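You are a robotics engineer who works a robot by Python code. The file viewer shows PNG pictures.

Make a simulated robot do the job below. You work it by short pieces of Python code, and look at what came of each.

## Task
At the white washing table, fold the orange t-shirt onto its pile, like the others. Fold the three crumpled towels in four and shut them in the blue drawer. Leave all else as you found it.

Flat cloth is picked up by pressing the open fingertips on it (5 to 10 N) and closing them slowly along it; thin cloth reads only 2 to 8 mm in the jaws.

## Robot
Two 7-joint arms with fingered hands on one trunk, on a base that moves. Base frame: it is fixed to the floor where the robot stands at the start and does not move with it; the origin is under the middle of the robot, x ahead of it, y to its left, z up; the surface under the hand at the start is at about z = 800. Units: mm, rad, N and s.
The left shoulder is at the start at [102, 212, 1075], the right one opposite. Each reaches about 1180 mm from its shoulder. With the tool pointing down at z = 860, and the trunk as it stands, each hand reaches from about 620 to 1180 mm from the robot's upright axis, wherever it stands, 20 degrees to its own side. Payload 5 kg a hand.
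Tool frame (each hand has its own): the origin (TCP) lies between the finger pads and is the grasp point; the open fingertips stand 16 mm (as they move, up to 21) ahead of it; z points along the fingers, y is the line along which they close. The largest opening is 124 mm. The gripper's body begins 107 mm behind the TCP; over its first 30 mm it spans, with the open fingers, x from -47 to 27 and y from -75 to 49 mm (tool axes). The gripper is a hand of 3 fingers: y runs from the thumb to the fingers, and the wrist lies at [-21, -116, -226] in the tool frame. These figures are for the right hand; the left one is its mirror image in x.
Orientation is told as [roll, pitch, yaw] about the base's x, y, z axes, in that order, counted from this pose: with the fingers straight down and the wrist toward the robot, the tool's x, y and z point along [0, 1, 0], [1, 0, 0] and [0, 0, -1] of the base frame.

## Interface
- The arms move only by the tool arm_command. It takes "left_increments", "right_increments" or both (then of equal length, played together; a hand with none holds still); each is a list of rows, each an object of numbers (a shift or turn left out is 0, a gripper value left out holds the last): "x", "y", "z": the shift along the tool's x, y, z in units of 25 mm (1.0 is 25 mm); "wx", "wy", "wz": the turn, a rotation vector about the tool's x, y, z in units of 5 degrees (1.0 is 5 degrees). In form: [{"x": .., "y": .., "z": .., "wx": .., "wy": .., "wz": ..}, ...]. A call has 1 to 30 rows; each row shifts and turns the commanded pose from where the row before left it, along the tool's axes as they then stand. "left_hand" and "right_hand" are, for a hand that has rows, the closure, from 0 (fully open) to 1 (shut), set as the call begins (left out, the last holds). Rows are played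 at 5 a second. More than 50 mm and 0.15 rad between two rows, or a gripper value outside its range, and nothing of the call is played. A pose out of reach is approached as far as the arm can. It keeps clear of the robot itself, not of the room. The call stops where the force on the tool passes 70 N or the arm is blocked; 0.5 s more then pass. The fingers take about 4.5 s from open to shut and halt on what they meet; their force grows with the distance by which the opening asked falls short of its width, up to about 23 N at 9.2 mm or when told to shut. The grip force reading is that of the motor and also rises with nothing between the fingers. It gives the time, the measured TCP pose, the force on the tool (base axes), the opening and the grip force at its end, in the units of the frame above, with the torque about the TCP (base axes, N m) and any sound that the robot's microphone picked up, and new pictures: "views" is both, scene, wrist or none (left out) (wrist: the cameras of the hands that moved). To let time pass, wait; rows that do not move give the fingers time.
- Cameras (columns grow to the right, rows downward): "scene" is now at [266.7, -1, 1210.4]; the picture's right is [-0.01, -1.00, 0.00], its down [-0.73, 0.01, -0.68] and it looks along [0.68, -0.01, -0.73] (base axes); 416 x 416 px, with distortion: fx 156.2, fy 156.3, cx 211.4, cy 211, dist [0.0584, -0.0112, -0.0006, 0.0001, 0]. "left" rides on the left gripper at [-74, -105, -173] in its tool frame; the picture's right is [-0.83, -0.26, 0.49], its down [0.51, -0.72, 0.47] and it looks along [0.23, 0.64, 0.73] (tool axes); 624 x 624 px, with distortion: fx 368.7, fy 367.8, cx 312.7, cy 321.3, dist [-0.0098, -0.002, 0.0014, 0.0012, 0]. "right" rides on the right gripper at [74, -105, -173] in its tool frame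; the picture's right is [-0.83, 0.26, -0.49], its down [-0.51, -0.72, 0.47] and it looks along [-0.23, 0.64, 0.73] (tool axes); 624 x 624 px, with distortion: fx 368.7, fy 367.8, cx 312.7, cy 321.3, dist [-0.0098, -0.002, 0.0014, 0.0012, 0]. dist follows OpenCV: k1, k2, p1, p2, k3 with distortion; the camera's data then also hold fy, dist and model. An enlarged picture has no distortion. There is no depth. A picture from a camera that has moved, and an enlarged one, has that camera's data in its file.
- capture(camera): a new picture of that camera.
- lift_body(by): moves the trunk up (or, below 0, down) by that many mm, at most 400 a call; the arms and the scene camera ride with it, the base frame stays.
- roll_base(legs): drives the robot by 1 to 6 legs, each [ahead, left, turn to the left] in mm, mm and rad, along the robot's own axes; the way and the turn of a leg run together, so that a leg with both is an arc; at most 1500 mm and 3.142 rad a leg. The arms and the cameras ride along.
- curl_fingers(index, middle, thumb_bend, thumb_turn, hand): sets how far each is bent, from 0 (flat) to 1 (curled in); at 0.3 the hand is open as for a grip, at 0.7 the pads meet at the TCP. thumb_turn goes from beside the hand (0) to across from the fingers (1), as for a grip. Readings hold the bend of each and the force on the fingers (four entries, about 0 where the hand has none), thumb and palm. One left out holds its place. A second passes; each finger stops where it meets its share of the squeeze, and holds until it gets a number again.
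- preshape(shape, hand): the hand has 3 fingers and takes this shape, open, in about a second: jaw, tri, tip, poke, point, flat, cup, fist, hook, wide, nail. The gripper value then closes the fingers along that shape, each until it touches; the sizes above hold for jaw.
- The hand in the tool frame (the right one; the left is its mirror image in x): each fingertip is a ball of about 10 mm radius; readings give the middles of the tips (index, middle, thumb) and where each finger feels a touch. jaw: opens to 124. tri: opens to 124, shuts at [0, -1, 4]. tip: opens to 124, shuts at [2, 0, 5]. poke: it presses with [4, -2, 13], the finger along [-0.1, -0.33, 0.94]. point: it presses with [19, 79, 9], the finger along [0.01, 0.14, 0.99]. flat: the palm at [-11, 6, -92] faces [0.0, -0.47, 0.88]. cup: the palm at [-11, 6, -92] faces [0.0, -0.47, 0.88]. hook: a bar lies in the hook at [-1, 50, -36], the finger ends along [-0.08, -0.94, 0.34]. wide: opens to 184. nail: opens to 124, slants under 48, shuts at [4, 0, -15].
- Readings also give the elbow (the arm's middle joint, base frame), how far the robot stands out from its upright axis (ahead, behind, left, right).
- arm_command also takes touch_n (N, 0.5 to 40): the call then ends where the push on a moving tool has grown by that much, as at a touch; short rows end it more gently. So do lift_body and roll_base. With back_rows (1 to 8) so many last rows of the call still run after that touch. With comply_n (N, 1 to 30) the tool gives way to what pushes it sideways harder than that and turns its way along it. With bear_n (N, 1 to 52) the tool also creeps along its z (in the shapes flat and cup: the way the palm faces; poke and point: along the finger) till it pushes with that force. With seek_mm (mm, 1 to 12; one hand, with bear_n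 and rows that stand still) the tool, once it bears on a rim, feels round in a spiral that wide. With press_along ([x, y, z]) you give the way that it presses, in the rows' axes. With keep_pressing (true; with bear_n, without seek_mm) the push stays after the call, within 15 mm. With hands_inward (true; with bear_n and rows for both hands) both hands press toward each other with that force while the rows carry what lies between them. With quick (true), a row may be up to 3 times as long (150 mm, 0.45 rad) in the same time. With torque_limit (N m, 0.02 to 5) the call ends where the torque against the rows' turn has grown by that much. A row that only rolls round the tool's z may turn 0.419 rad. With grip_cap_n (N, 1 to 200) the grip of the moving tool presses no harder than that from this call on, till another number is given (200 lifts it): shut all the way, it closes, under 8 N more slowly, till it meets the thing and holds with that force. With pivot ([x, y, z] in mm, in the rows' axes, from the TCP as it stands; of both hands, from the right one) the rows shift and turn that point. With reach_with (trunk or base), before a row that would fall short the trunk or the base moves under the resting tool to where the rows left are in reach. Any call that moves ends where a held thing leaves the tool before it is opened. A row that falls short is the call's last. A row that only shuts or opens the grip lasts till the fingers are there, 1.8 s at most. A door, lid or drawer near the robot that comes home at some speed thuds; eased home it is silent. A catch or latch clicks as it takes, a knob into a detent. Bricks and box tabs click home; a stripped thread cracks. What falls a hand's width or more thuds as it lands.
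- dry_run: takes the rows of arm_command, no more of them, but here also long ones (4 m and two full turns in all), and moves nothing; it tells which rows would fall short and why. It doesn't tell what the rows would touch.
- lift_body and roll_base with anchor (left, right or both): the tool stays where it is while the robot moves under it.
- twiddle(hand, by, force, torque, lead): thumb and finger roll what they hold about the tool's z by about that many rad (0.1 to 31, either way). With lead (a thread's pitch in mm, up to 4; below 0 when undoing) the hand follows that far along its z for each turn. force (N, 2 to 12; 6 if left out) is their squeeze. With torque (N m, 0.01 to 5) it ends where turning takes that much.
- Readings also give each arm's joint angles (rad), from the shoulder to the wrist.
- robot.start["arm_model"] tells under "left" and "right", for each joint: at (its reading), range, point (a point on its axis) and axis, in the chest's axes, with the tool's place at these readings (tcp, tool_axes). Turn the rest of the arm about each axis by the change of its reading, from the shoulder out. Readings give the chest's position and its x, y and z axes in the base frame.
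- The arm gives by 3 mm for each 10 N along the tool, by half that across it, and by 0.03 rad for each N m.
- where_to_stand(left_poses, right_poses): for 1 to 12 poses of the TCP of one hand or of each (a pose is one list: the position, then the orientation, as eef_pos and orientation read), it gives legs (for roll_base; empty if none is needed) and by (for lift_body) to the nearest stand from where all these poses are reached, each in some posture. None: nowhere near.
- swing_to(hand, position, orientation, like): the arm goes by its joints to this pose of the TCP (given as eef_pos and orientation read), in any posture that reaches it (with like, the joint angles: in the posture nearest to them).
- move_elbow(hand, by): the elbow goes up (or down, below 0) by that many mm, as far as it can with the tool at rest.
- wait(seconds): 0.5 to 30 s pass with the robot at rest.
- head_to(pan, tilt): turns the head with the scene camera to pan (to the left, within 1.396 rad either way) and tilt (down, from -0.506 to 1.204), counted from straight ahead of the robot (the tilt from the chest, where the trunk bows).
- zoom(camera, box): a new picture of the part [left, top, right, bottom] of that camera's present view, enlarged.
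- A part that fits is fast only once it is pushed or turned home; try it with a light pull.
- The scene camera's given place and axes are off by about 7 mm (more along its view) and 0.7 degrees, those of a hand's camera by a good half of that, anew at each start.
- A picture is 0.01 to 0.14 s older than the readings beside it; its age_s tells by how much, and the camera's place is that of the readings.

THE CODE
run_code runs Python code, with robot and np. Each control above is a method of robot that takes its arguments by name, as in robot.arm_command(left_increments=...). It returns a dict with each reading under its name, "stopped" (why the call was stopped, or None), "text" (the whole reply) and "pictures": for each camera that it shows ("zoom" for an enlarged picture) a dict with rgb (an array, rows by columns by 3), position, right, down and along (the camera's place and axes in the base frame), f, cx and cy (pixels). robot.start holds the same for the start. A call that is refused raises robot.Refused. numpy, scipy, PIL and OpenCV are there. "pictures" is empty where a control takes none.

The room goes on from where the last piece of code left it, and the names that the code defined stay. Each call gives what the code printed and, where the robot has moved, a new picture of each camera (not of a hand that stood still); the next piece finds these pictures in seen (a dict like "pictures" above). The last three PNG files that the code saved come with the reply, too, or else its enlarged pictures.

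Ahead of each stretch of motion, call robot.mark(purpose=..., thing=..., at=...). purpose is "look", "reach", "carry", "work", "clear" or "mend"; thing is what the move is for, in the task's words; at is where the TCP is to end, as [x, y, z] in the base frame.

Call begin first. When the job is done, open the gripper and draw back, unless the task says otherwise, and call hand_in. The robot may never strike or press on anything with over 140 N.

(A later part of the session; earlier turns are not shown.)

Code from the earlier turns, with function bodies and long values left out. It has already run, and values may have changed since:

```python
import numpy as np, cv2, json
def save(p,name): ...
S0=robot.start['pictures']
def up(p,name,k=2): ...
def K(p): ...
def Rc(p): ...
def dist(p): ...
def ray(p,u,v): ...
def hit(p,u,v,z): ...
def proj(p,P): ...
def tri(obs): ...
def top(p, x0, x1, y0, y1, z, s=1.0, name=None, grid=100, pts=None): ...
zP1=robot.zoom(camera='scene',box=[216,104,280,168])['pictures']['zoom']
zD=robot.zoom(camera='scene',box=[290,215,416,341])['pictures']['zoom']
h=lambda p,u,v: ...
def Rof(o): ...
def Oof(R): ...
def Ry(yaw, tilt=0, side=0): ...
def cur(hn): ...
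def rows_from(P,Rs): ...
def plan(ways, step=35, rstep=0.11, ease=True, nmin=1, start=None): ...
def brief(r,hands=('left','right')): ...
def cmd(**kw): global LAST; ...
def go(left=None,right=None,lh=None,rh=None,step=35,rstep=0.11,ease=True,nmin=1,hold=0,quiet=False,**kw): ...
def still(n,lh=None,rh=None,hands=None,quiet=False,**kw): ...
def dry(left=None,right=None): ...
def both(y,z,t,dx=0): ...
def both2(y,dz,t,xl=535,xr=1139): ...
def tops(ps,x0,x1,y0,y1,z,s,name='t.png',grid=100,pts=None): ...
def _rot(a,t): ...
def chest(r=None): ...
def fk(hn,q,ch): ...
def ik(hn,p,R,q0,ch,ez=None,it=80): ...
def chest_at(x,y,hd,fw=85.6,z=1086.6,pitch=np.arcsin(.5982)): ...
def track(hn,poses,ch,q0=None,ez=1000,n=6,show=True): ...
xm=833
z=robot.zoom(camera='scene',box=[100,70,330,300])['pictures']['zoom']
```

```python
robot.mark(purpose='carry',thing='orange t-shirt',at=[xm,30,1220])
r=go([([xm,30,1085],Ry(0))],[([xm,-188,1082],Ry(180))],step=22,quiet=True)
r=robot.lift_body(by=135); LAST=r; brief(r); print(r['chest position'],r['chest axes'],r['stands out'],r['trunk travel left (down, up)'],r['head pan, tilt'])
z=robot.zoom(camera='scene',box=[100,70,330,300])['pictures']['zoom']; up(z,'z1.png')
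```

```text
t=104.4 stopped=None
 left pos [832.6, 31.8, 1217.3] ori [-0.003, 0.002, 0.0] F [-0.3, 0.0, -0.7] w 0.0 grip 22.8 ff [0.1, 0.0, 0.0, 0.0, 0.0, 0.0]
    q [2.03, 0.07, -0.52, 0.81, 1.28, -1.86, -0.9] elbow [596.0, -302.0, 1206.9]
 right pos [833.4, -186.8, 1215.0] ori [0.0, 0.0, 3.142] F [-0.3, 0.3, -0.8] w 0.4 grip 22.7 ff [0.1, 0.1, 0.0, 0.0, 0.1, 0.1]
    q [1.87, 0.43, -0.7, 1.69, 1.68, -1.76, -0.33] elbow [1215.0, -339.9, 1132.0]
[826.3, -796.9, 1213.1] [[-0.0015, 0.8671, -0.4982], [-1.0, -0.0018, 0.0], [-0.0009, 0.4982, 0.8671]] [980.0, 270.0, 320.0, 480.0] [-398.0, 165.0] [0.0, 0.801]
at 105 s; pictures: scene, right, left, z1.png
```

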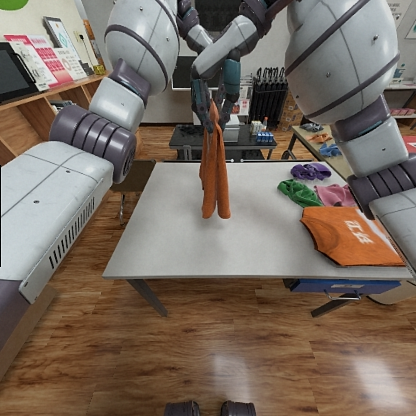

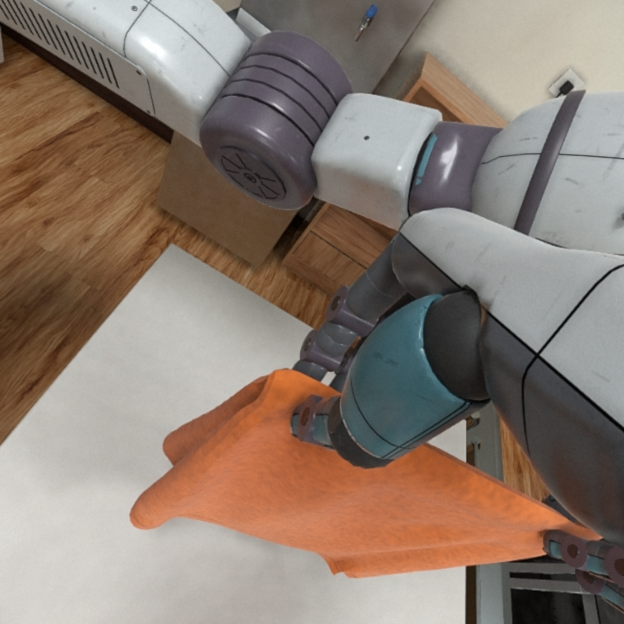

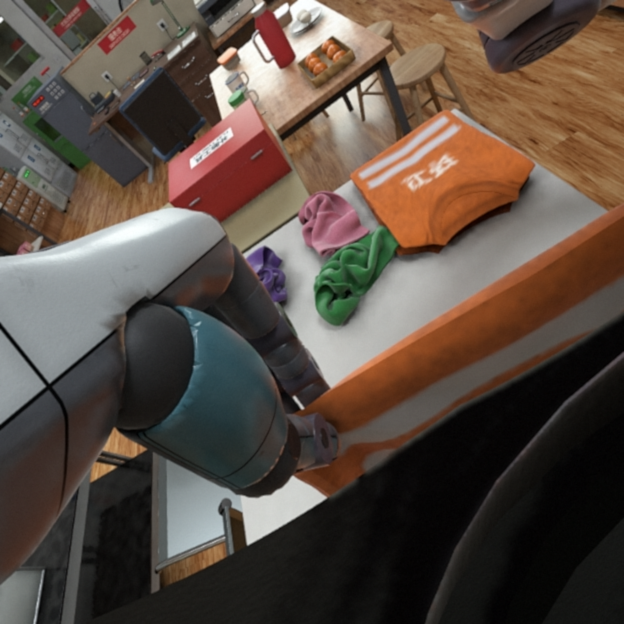

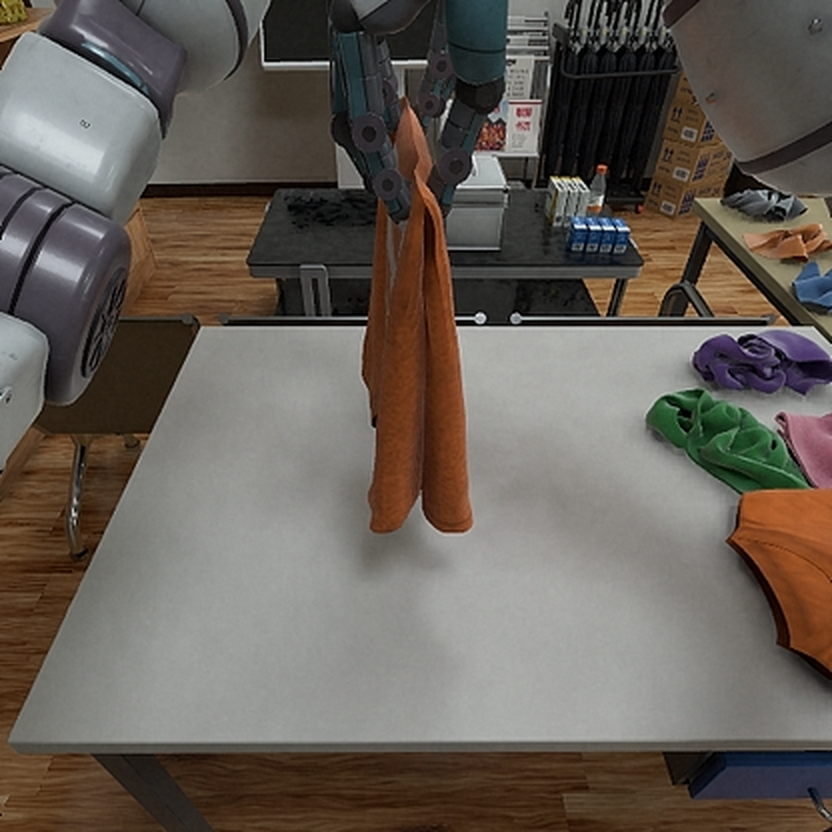

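```python
zq=robot.zoom(camera='scene',box=[270,150,416,296])['pictures']['zoom']
zl=robot.zoom(camera='left',box=[290,60,560,330])['pictures']['zoom']
tops([zq,zl],1150,1650,-450,50,828,1.5,grid=50)
c0=chest(); fw=c0[0][1]-LAST['robot x, y, heading'][1]; pitch1=np.arcsin(.4982); print(fw,LAST['robot x, y, heading'])
for bx,by in [(1190,-900),(1280,-900)]:
    ch=chest_at(bx,by,90,fw,1213.1,pitch1); print('base',bx,by)
    track('left',[([1190,-124,1215],Ry(0)),([1380,-124,1035],Ry(0,-15)),([1562,-124,865],Ry(0,-22))],ch,ez=1100)
    track('right',[([1190,-341,1215],Ry(180)),([1380,-341,1035],Ry(180,15)),([1562,-341,865],Ry(180,22))],ch,ez=1080)
```

```text
62.200000000000045 [825.3, -859.1, 1.572]
base 1190 -900
  left [1190 -124 1215] err 0/0 [ 1.83  0.16 -0.44  1.36  1.36 -1.98 -0.57] elb [ 916. -354. 1111.] wr [1074. -103. 1441.]
  left [1380 -124 1035] err 0/0 [ 1.83 -0.01 -0.92  1.19  1.24 -1.71 -0.53] elb [1010. -353. 1100.] wr [1327. -103. 1283.]
  left [1562 -124  865] err 59/59 [ 1.91 -0.37 -1.35  0.54  1.38 -1.34 -0.62] elb [1185. -393. 1131.] wr [1507.  -90. 1117.]
  right [1190 -341 1215] err 0/0 [ 1.75  0.36 -0.53  1.99  1.67 -1.88 -0.07] elb [1555. -383. 1080.] wr [1306. -320. 1440.]
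  right [1380 -341 1035] err 0/0 [ 1.38  1.14 -0.67  2.1   2.06 -1.23 -0.76] elb [1827. -635. 1080.] wr [1550. -320. 1223.]
  right [1562 -341  865] err 0/0 [ 0.83  1.31 -0.47  1.78  2.32 -1.25 -1.48] elb [1860. -747. 1080.] wr [1754. -320. 1031.]
base 1280 -900
  left [1190 -124 1215] err 0/0 [ 1.83  0.33 -0.47  1.38  1.49 -1.98 -0.62] elb [ 930. -369. 1117.] wr [1074. -103. 1440.]
  left [1380 -124 1035] err 0/0 [ 1.83  0.18 -0.96  1.34  1.36 -1.7  -0.53] elb [1012. -355. 1100.] wr [1327. -103. 1283.]
  left [1562 -124  865] err 0/0 [ 1.85 -0.17 -1.32  0.88  1.34 -1.42 -0.57] elb [1184. -366. 1100.] wr [1539. -103. 1117.]
  right [1190 -341 1215] err 0/0 [ 1.77  0.18 -0.59  1.93  1.53 -1.88 -0.01] elb [1560. -362. 1080.] wr [1306. -320. 1440.]
  right [1380 -341 1035] err 0/0 [ 1.55  1.02 -0.86  2.14  1.94 -1.13 -0.59] elb [1884. -573. 1080.] wr [1550. -320. 1223.]
  right [1562 -341  865] err 0/0 [ 1.06  1.28 -0.74  1.91  2.28 -1.08 -1.36] elb [1944. -717. 1080.] wr [1754. -320. 1031.]
at 105 s; pictures: t.png
```

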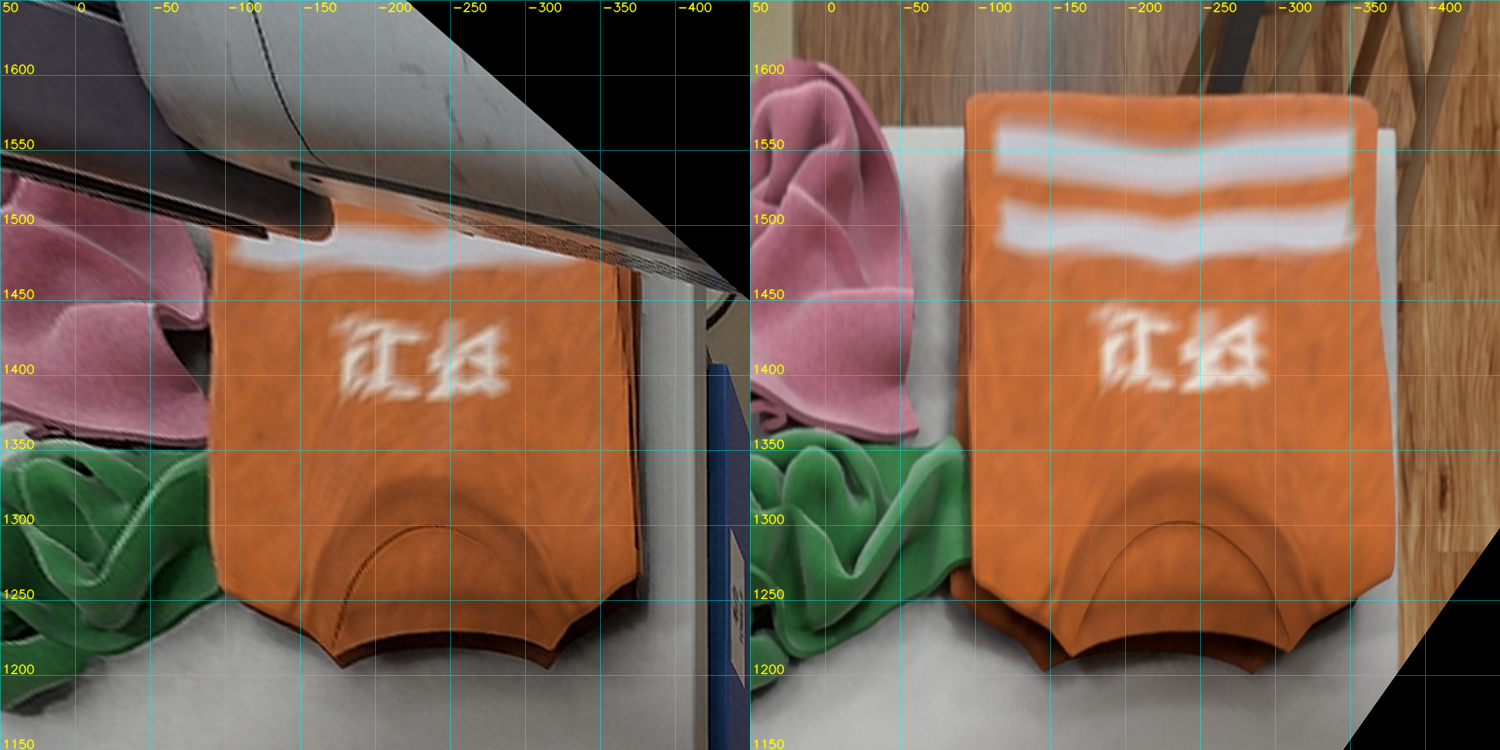

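```python
robot.mark(purpose='carry',thing='orange t-shirt',at=[1185,-123,1220])
r=go([([745,-123,1220],Ry(0))],[([745,-341,1218],Ry(180))],step=22,quiet=True)
r=robot.roll_base(legs=[[0,-440,0]]); LAST=r; brief(r); print(r['robot x, y, heading'])
z=robot.zoom(camera='scene',box=[100,70,330,300])['pictures']['zoom']; up(z,'z1.png')
```

```text
t=112.4 stopped=None
 left pos [1180.1, -123.1, 1221.4] ori [0.0, 0.002, -0.004] F [-0.1, -0.2, -0.7] w 0.0 grip 22.8 ff [0.1, 0.0, 0.1, 0.0, 0.0, 0.0]
    q [1.92, 0.49, -0.71, 1.5, 1.72, -1.79, -0.53] elbow [842.1, -350.0, 1155.3]
 right pos [1180.1, -342.3, 1219.4] ori [0.003, 0.002, 3.138] F [0.0, 0.3, -0.5] w 0.4 grip 23.0 ff [0.1, 0.1, 0.0, 0.0, 0.0, 0.0]
    q [1.88, 0.34, -0.74, 2.03, 1.68, -1.7, 0.07] elbow [1609.0, -327.1, 1133.0]
[1260.1, -858.4, 1.57]
at 113 s; pictures: scene, right, left, z1.png
```

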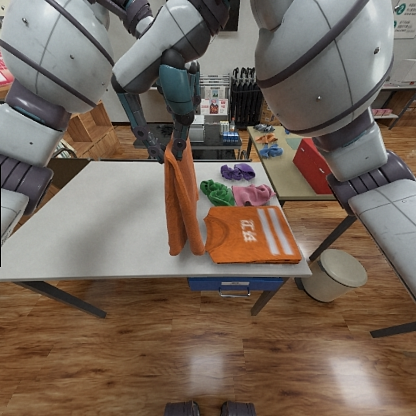

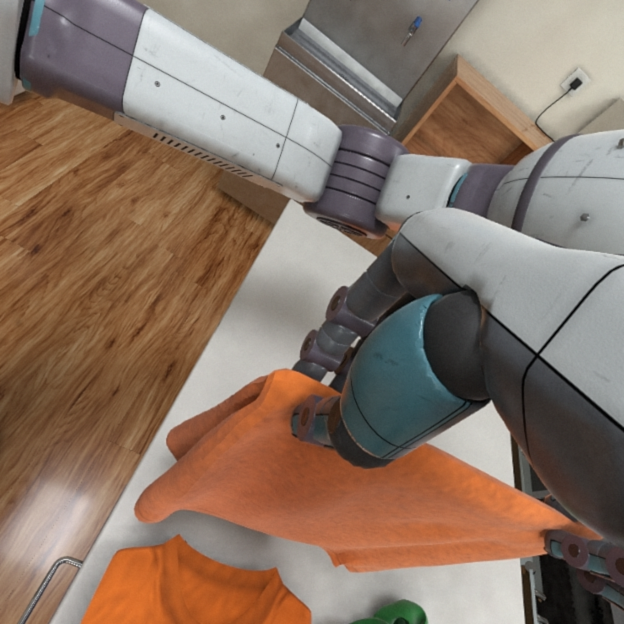

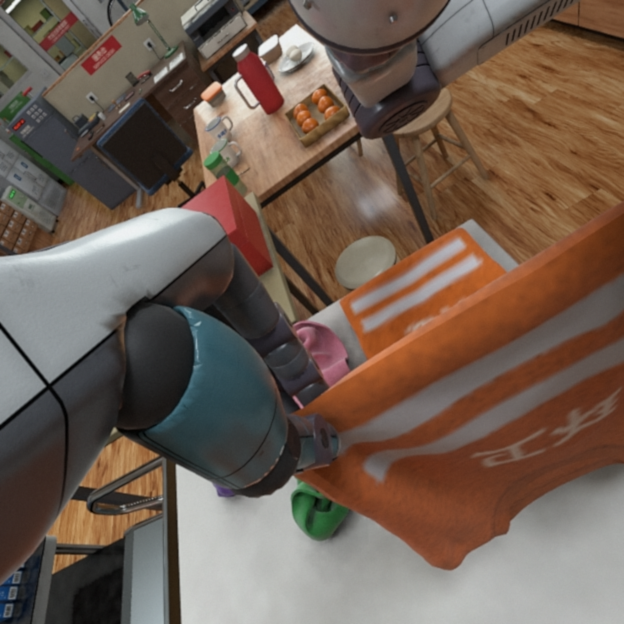

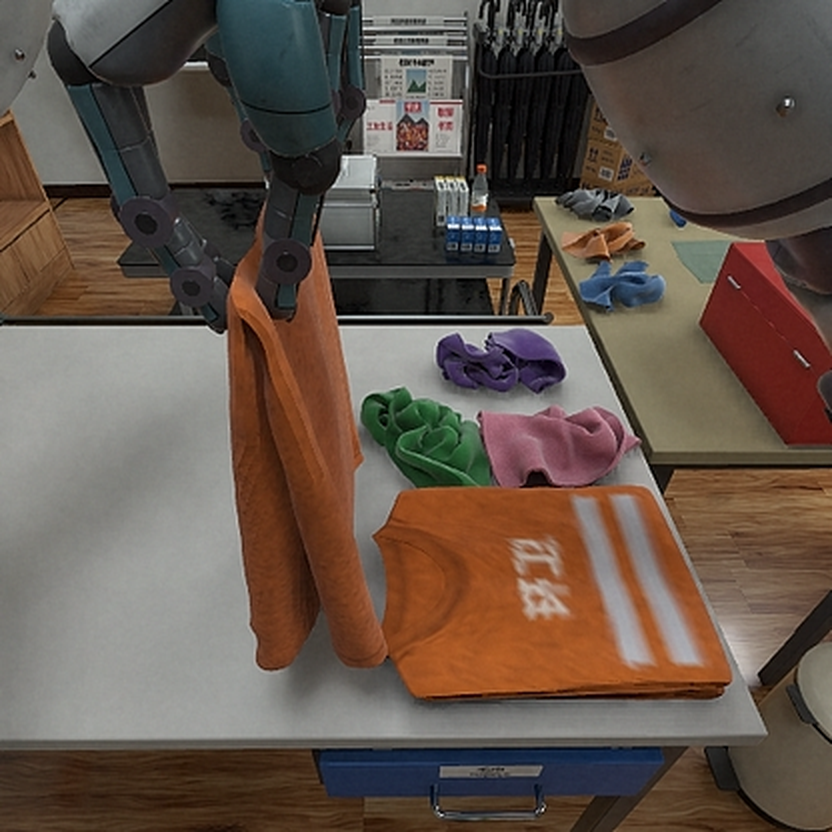

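```python
def lay(x,z,t): return ([x,-123,z+2],Ry(0,-t)),([x,-341,z],Ry(180,t))
robot.mark(purpose='carry',thing='orange t-shirt',at=[1562,-123,868])
seq=[lay(1226,1142,6),lay(1290,1078,11),lay(1385,995,16)]
dry([s[0] for s in seq+[lay(1562,866,22)]],[s[1] for s in seq+[lay(1562,866,22)]])
r=go([s[0] for s in seq],[s[1] for s in seq],step=20,views='both')
z=robot.zoom(camera='scene',box=[170,130,340,300])['pictures']['zoom']; up(z,'z1.png')
```

```text
every row is in reach
left fingertips at the last pose, as now bent (base frame): [[1565.0, -127.0, 861.0], [1563.0, -105.0, 862.0], [1542.0, -121.0, 871.0]]
right fingertips at the last pose, as now bent (base frame): [[1551.0, -351.0, 864.0], [1551.0, -326.0, 863.0], [1574.0, -341.0, 856.0]]
t=117.3 stopped=None
 left pos [1383.5, -123.1, 997.5] ori [-0.002, 0.281, -0.003] F [-0.6, 0.1, 0.1] w 0.0 grip 23.3 ff [0.0, 0.1, 0.0, 0.0, 0.0, 0.0]
    q [1.8, 0.19, -1.04, 1.44, 1.36, -1.65, -0.44] elbow [985.9, -319.9, 1082.8]
 right pos [1383.6, -341.1, 994.3] ori [-0.003, -0.281, 3.138] F [0.3, 0.3, 0.3] w 0.4 grip 23.3 ff [0.0, 0.0, 0.1, 0.0, 0.0, 0.0]
    q [1.08, 0.87, -0.36, 2.23, 1.78, -1.37, -0.57] elbow [1829.0, -586.0, 949.9]
 left joints allow a turn about the tool's z of: [1.92, -3.665] | right joints allow a turn about the tool's z of: [1.047, -2.793]
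at 118 s; pictures: scene, right, left, z1.png
```

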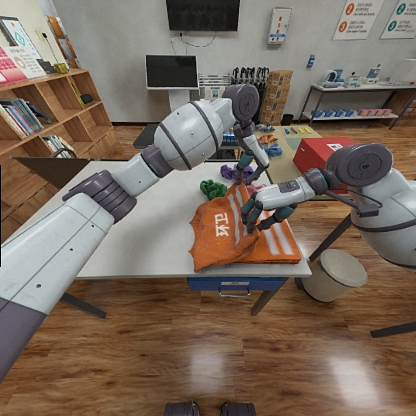

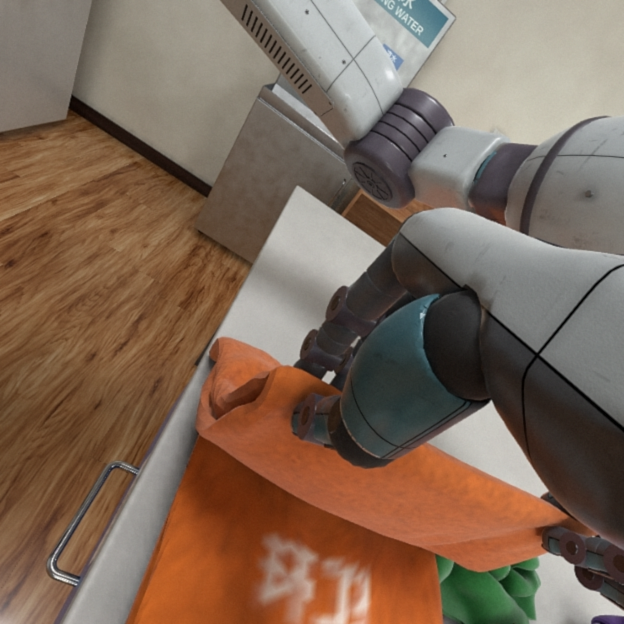

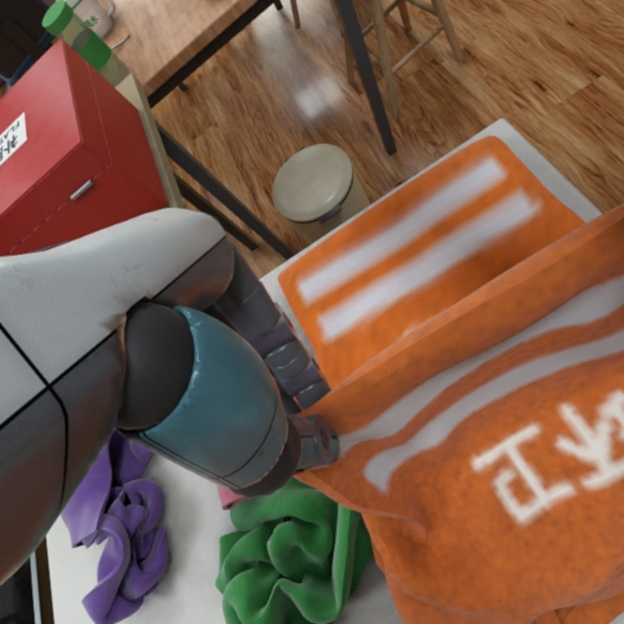

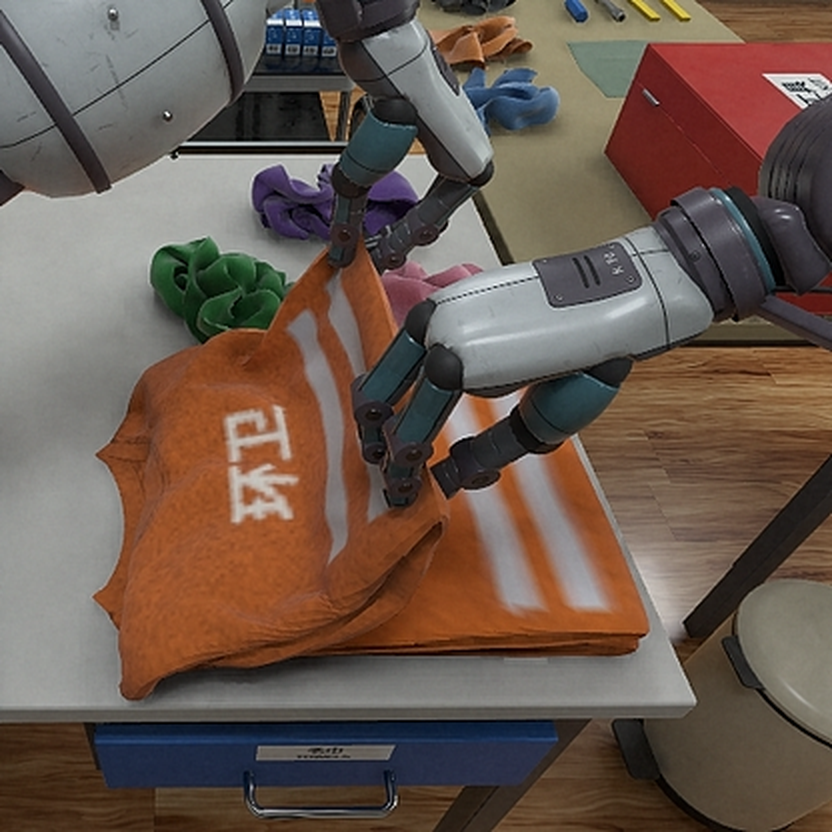

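```python
seq=[lay(1470,928,20),lay(1540,880,22),lay(1562,871,22)]
r=go([s[0] for s in seq],[s[1] for s in seq],step=18,views='both')
z=robot.zoom(camera='scene',box=[170,150,340,320])['pictures']['zoom']; up(z,'z1.png')
tops([z,r['pictures']['left'],r['pictures']['right']],1100,1650,-450,0,842,1.3,grid=50)
```

```text
t=121.1 stopped=None
 left pos [1562.8, -122.7, 873.2] ori [0.002, 0.382, 0.004] F [-1.2, 0.4, 0.6] w 0.0 grip 22.3 ff [0.0, 0.1, 0.0, 0.0, 0.1, 0.1]
    q [1.93, -0.15, -1.48, 1.0, 1.48, -1.34, -0.44] elbow [1153.1, -318.1, 1130.0]
 right pos [1562.1, -340.9, 872.3] ori [0.002, -0.377, -3.138] F [-0.1, 0.5, 0.7] w 0.4 grip 22.9 ff [0.0, 0.0, 0.0, 0.0, 0.0, 0.0]
    q [0.56, 1.03, -0.03, 1.98, 2.02, -1.39, -1.18] elbow [1879.9, -734.9, 957.1]
 left joints allow a turn about the tool's z of: [0.524, -2.094] | right joints allow a turn about the tool's z of: [3.491, -2.269]
at 121 s; pictures: scene, right, left, z1.png, t.png
```

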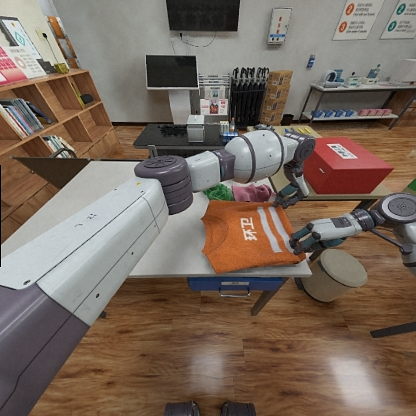

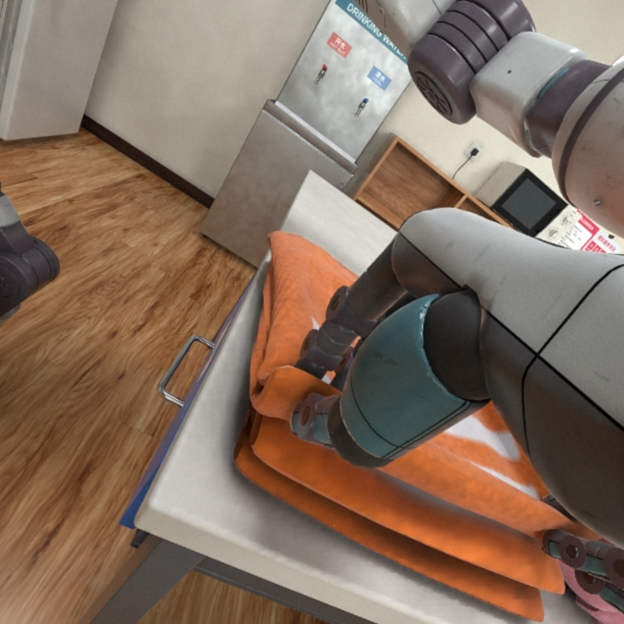

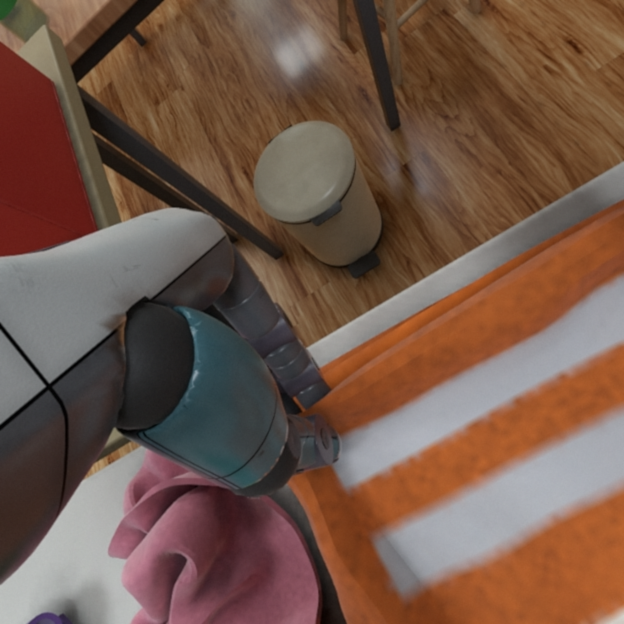

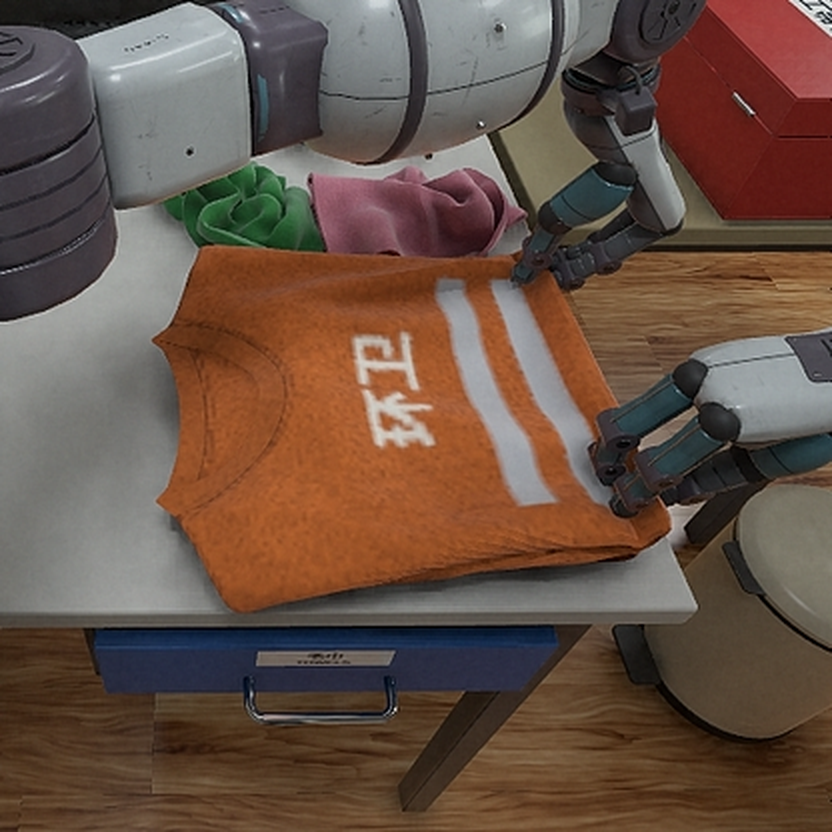

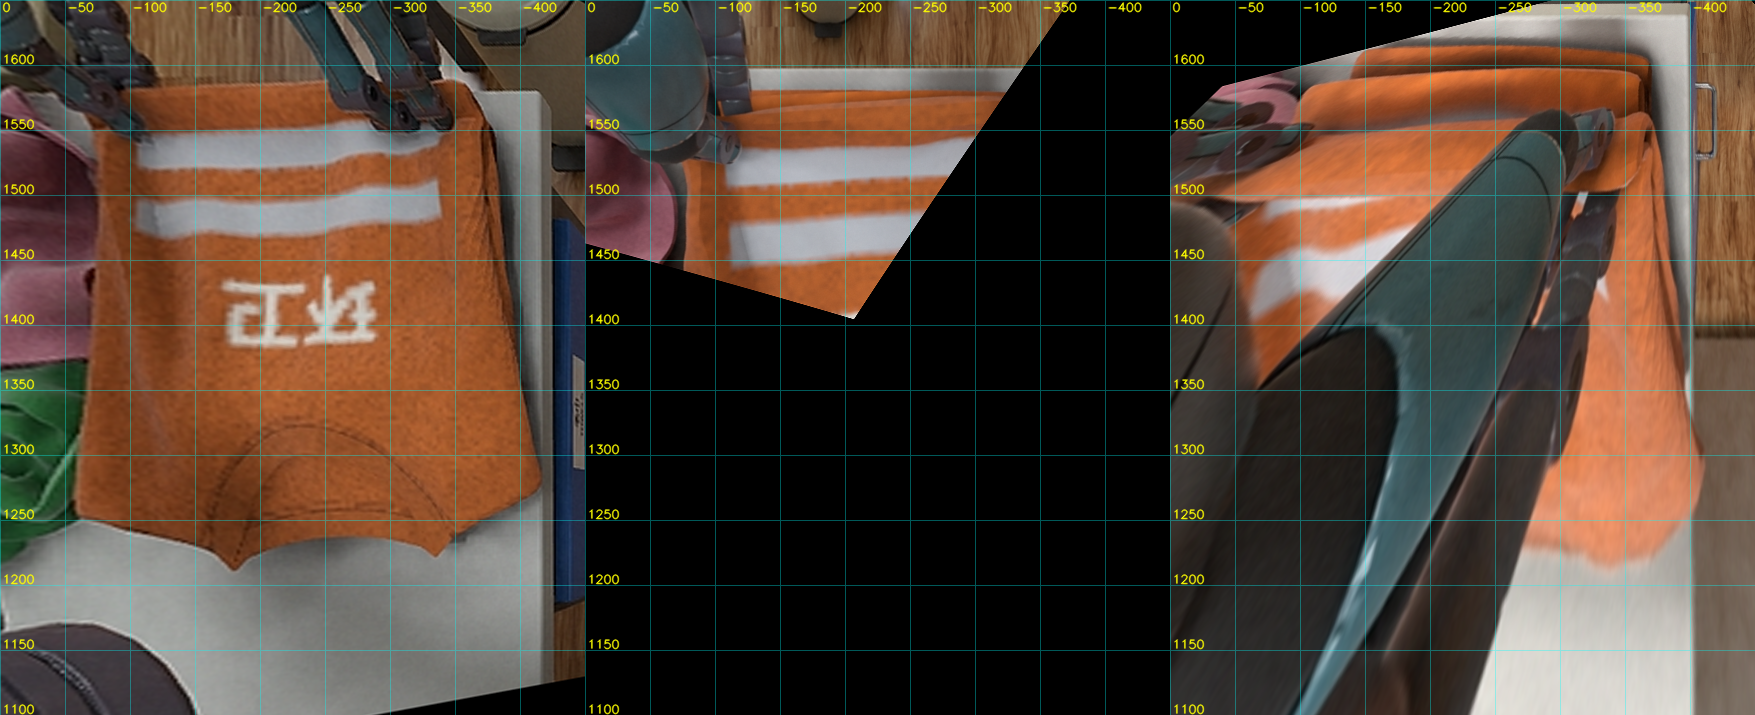

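```python
robot.mark(purpose='clear',thing='orange t-shirt',at=[1560,-123,980])
a=lay(1567,872,22)
r=go([a[0]],[a[1]],lh=0.58,rh=0.58,nmin=6,ease=False,quiet=True)
a=lay(1588,910,20)
r=go([a[0],([1570,-120,975],Ry(10,-8)),([1420,-80,1030],Ry(45,0))],[a[1],([1590,-335,975],Ry(172,12)),([1530,-290,1030],Ry(150,5))],step=30,views='both')
z=robot.zoom(camera='scene',box=[170,150,340,320])['pictures']['zoom']; up(z,'z1.png')
tops([z,r['pictures']['left'],r['pictures']['right']],1100,1650,-450,0,845,1.3,grid=50)
```

```text
t=126.2 stopped=None
 left pos [1420.0, -78.8, 1030.9] ori [0.0, 0.0, 0.78] F [0.0, 0.0, -0.3] w 52.1 grip 0.1 ff [0.0, 0.0, 0.0, 0.0, 0.1, 0.0]
    q [2.04, 0.34, -1.39, 1.6, 1.23, -1.16, 0.49] elbow [921.0, -318.0, 1184.1]
 right pos [1530.5, -288.9, 1029.7] ori [0.002, -0.093, 2.613] F [0.2, 0.1, 0.1] w 52.5 grip 0.0 ff [0.0, 0.0, 0.1, 0.0, 0.0, 0.0]
    q [1.06, 1.18, -0.26, 2.2, 1.66, -1.3, -0.26] elbow [1909.0, -652.9, 1057.0]
 left joints allow a turn about the tool's z of: [2.269, -2.967] | right joints allow a turn about the tool's z of: [2.793, -2.967]
at 126 s; pictures: scene, right, left, z1.png, t.png
```

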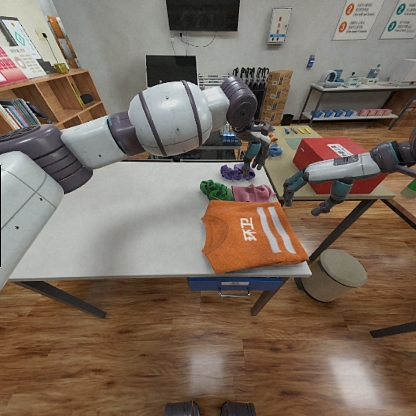

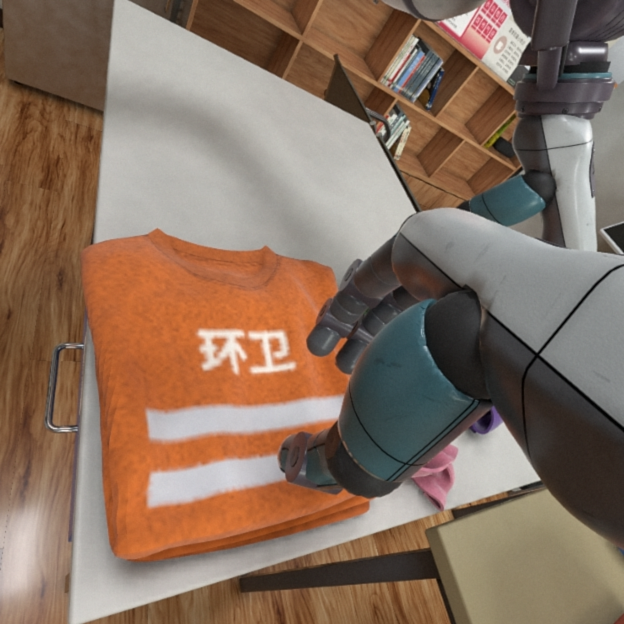

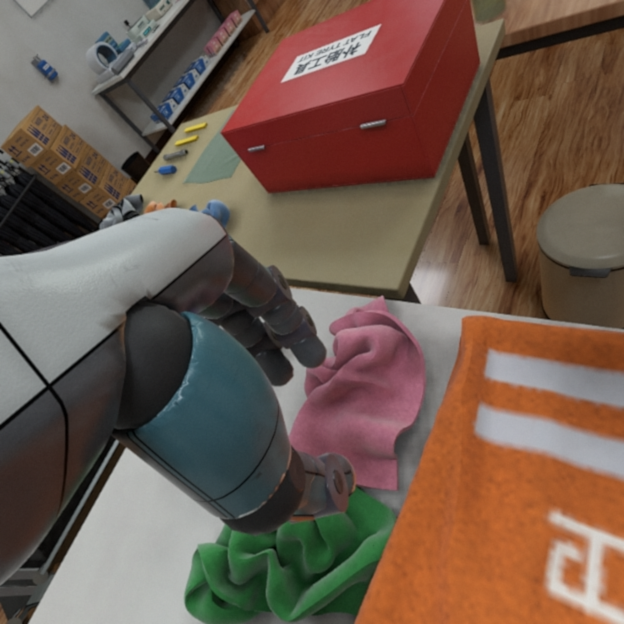

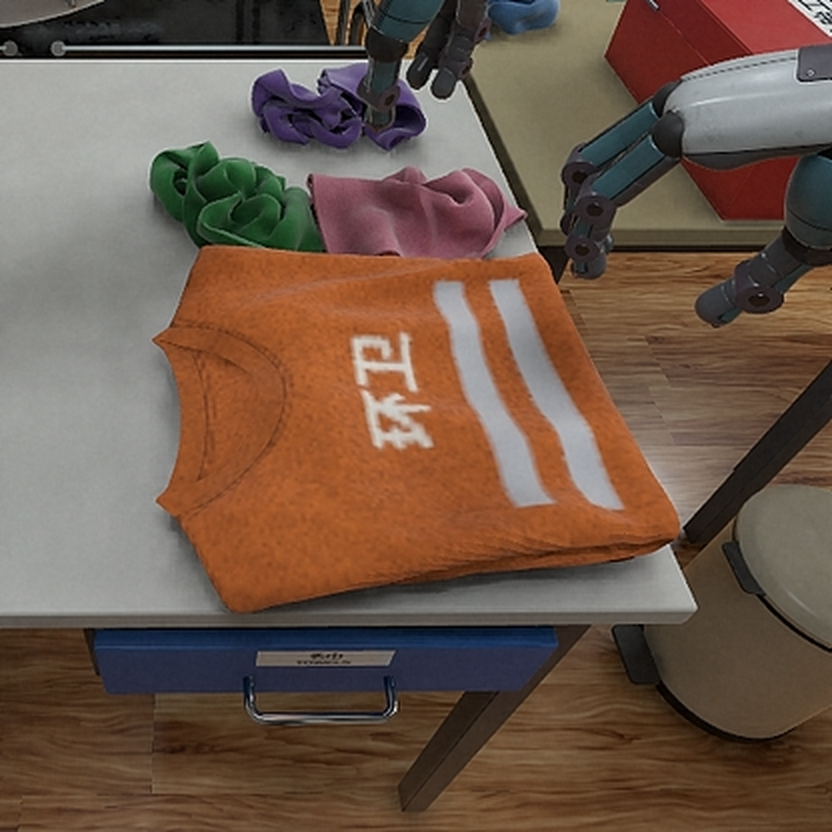

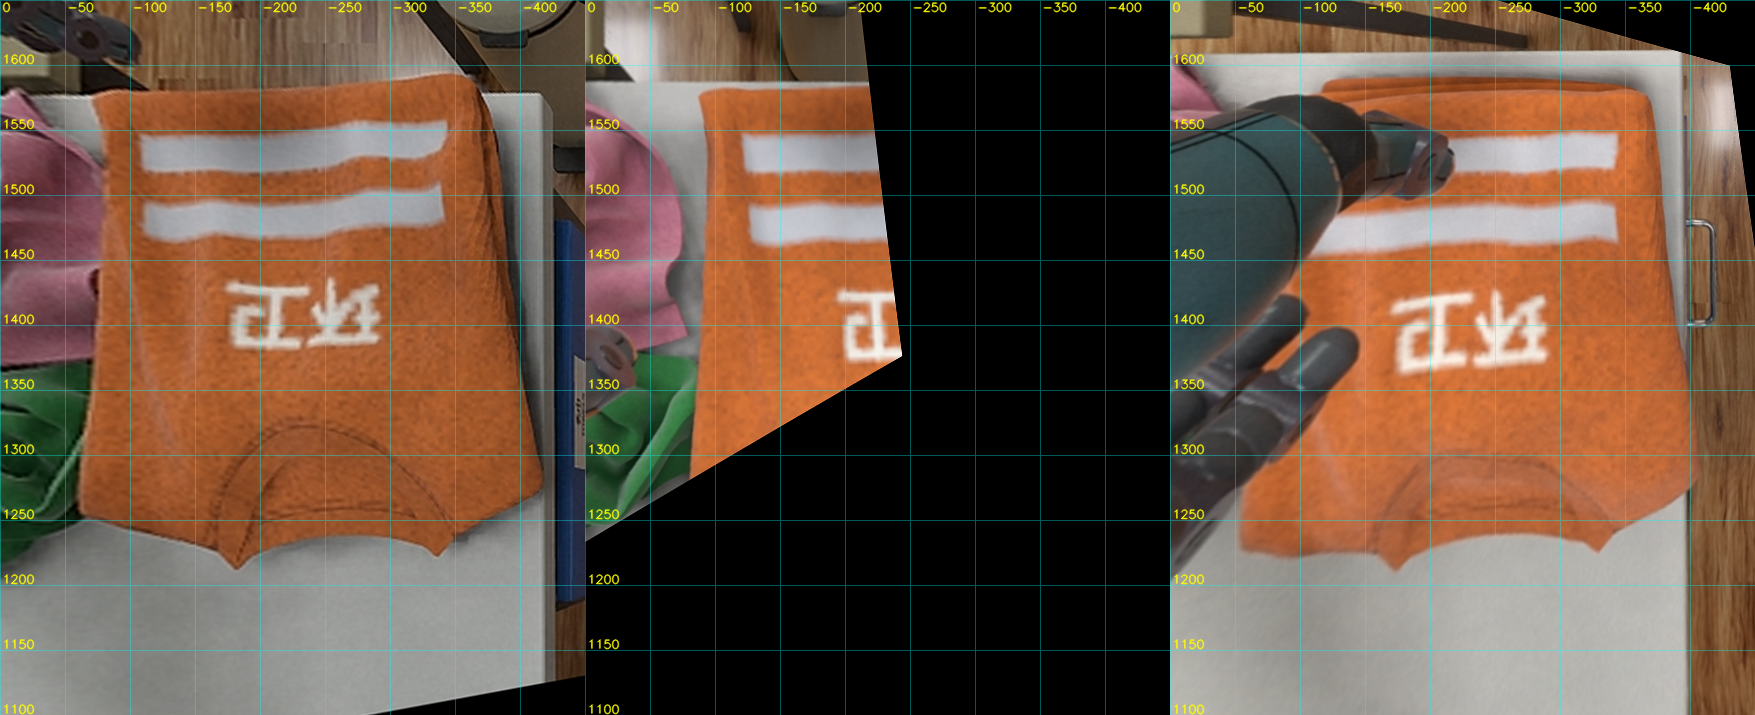

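```python
hB={k:seen[k] for k in seen}
zG=robot.zoom(camera='scene',box=[192,166,244,218])['pictures']['zoom']; up(zG,'z1.png')
zK=robot.zoom(camera='scene',box=[226,166,282,222])['pictures']['zoom']; up(zK,'z2.png')
zU=robot.zoom(camera='scene',box=[214,148,264,198])['pictures']['zoom']; up(zU,'z3.png')
```

```text
at 126 s; pictures: z1.png, z2.png, z3.png
```

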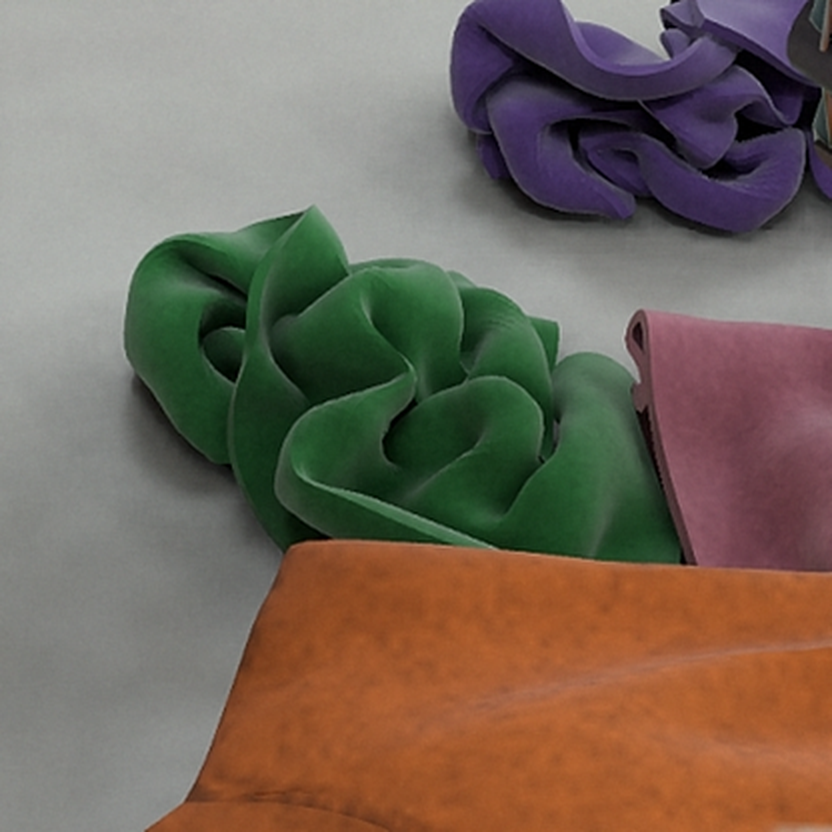

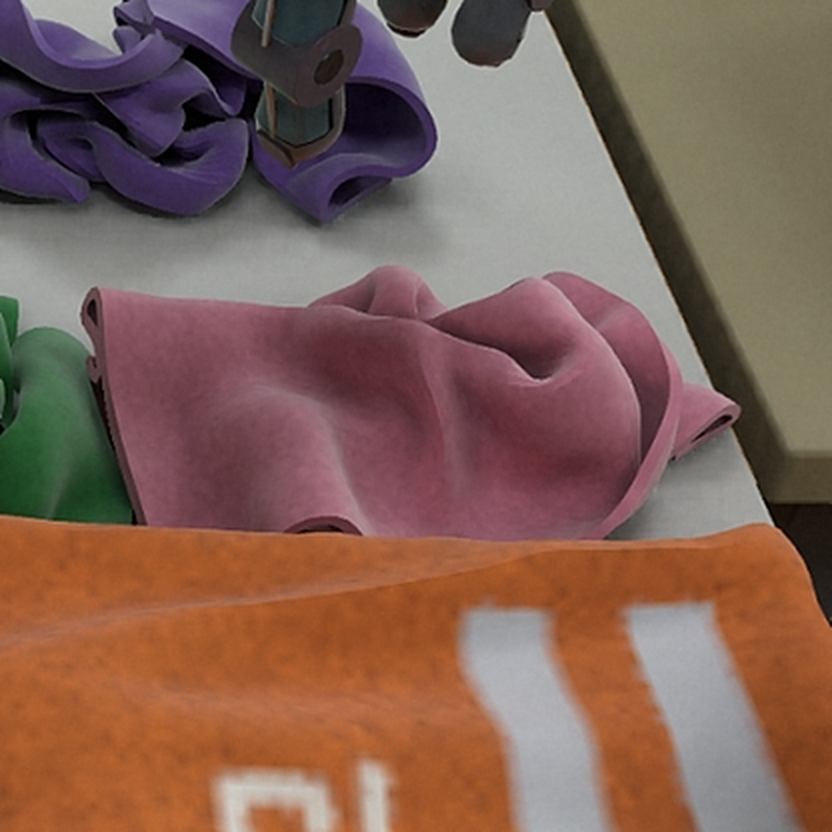

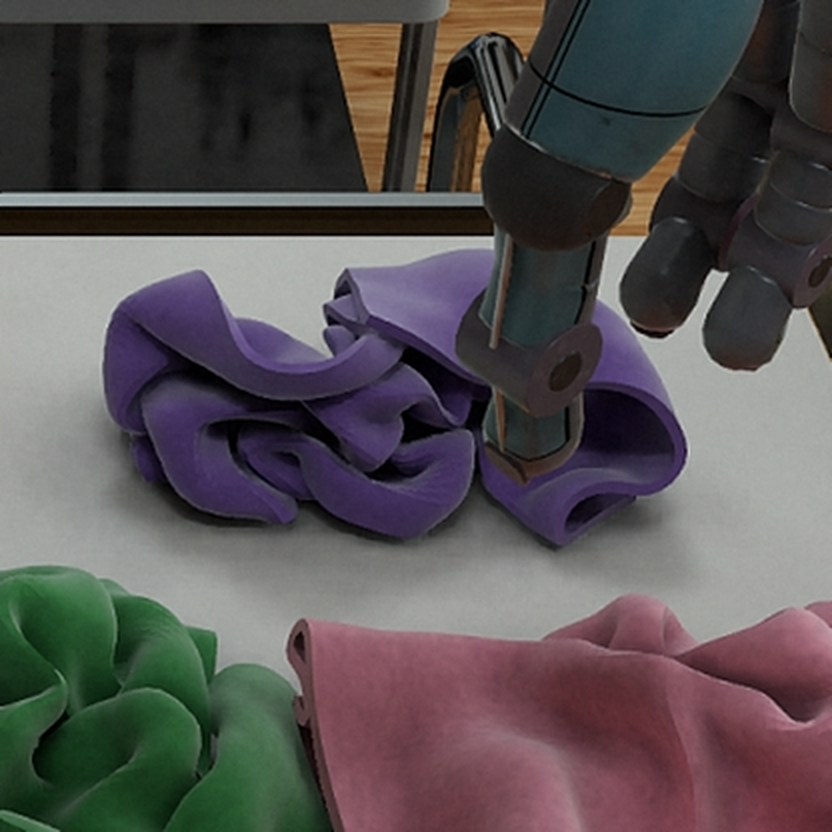

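```python
zGl=robot.zoom(camera='left',box=[180,404,400,624])['pictures']['zoom']; up(zGl,'z1.png',1)
zKl=robot.zoom(camera='left',box=[250,280,470,500])['pictures']['zoom']; up(zKl,'z2.png',1)
zD2=robot.zoom(camera='scene',box=[178,230,298,350])['pictures']['zoom']; up(zD2,'z3.png')
```

```text
at 126 s; pictures: z1.png, z2.png, z3.png
```

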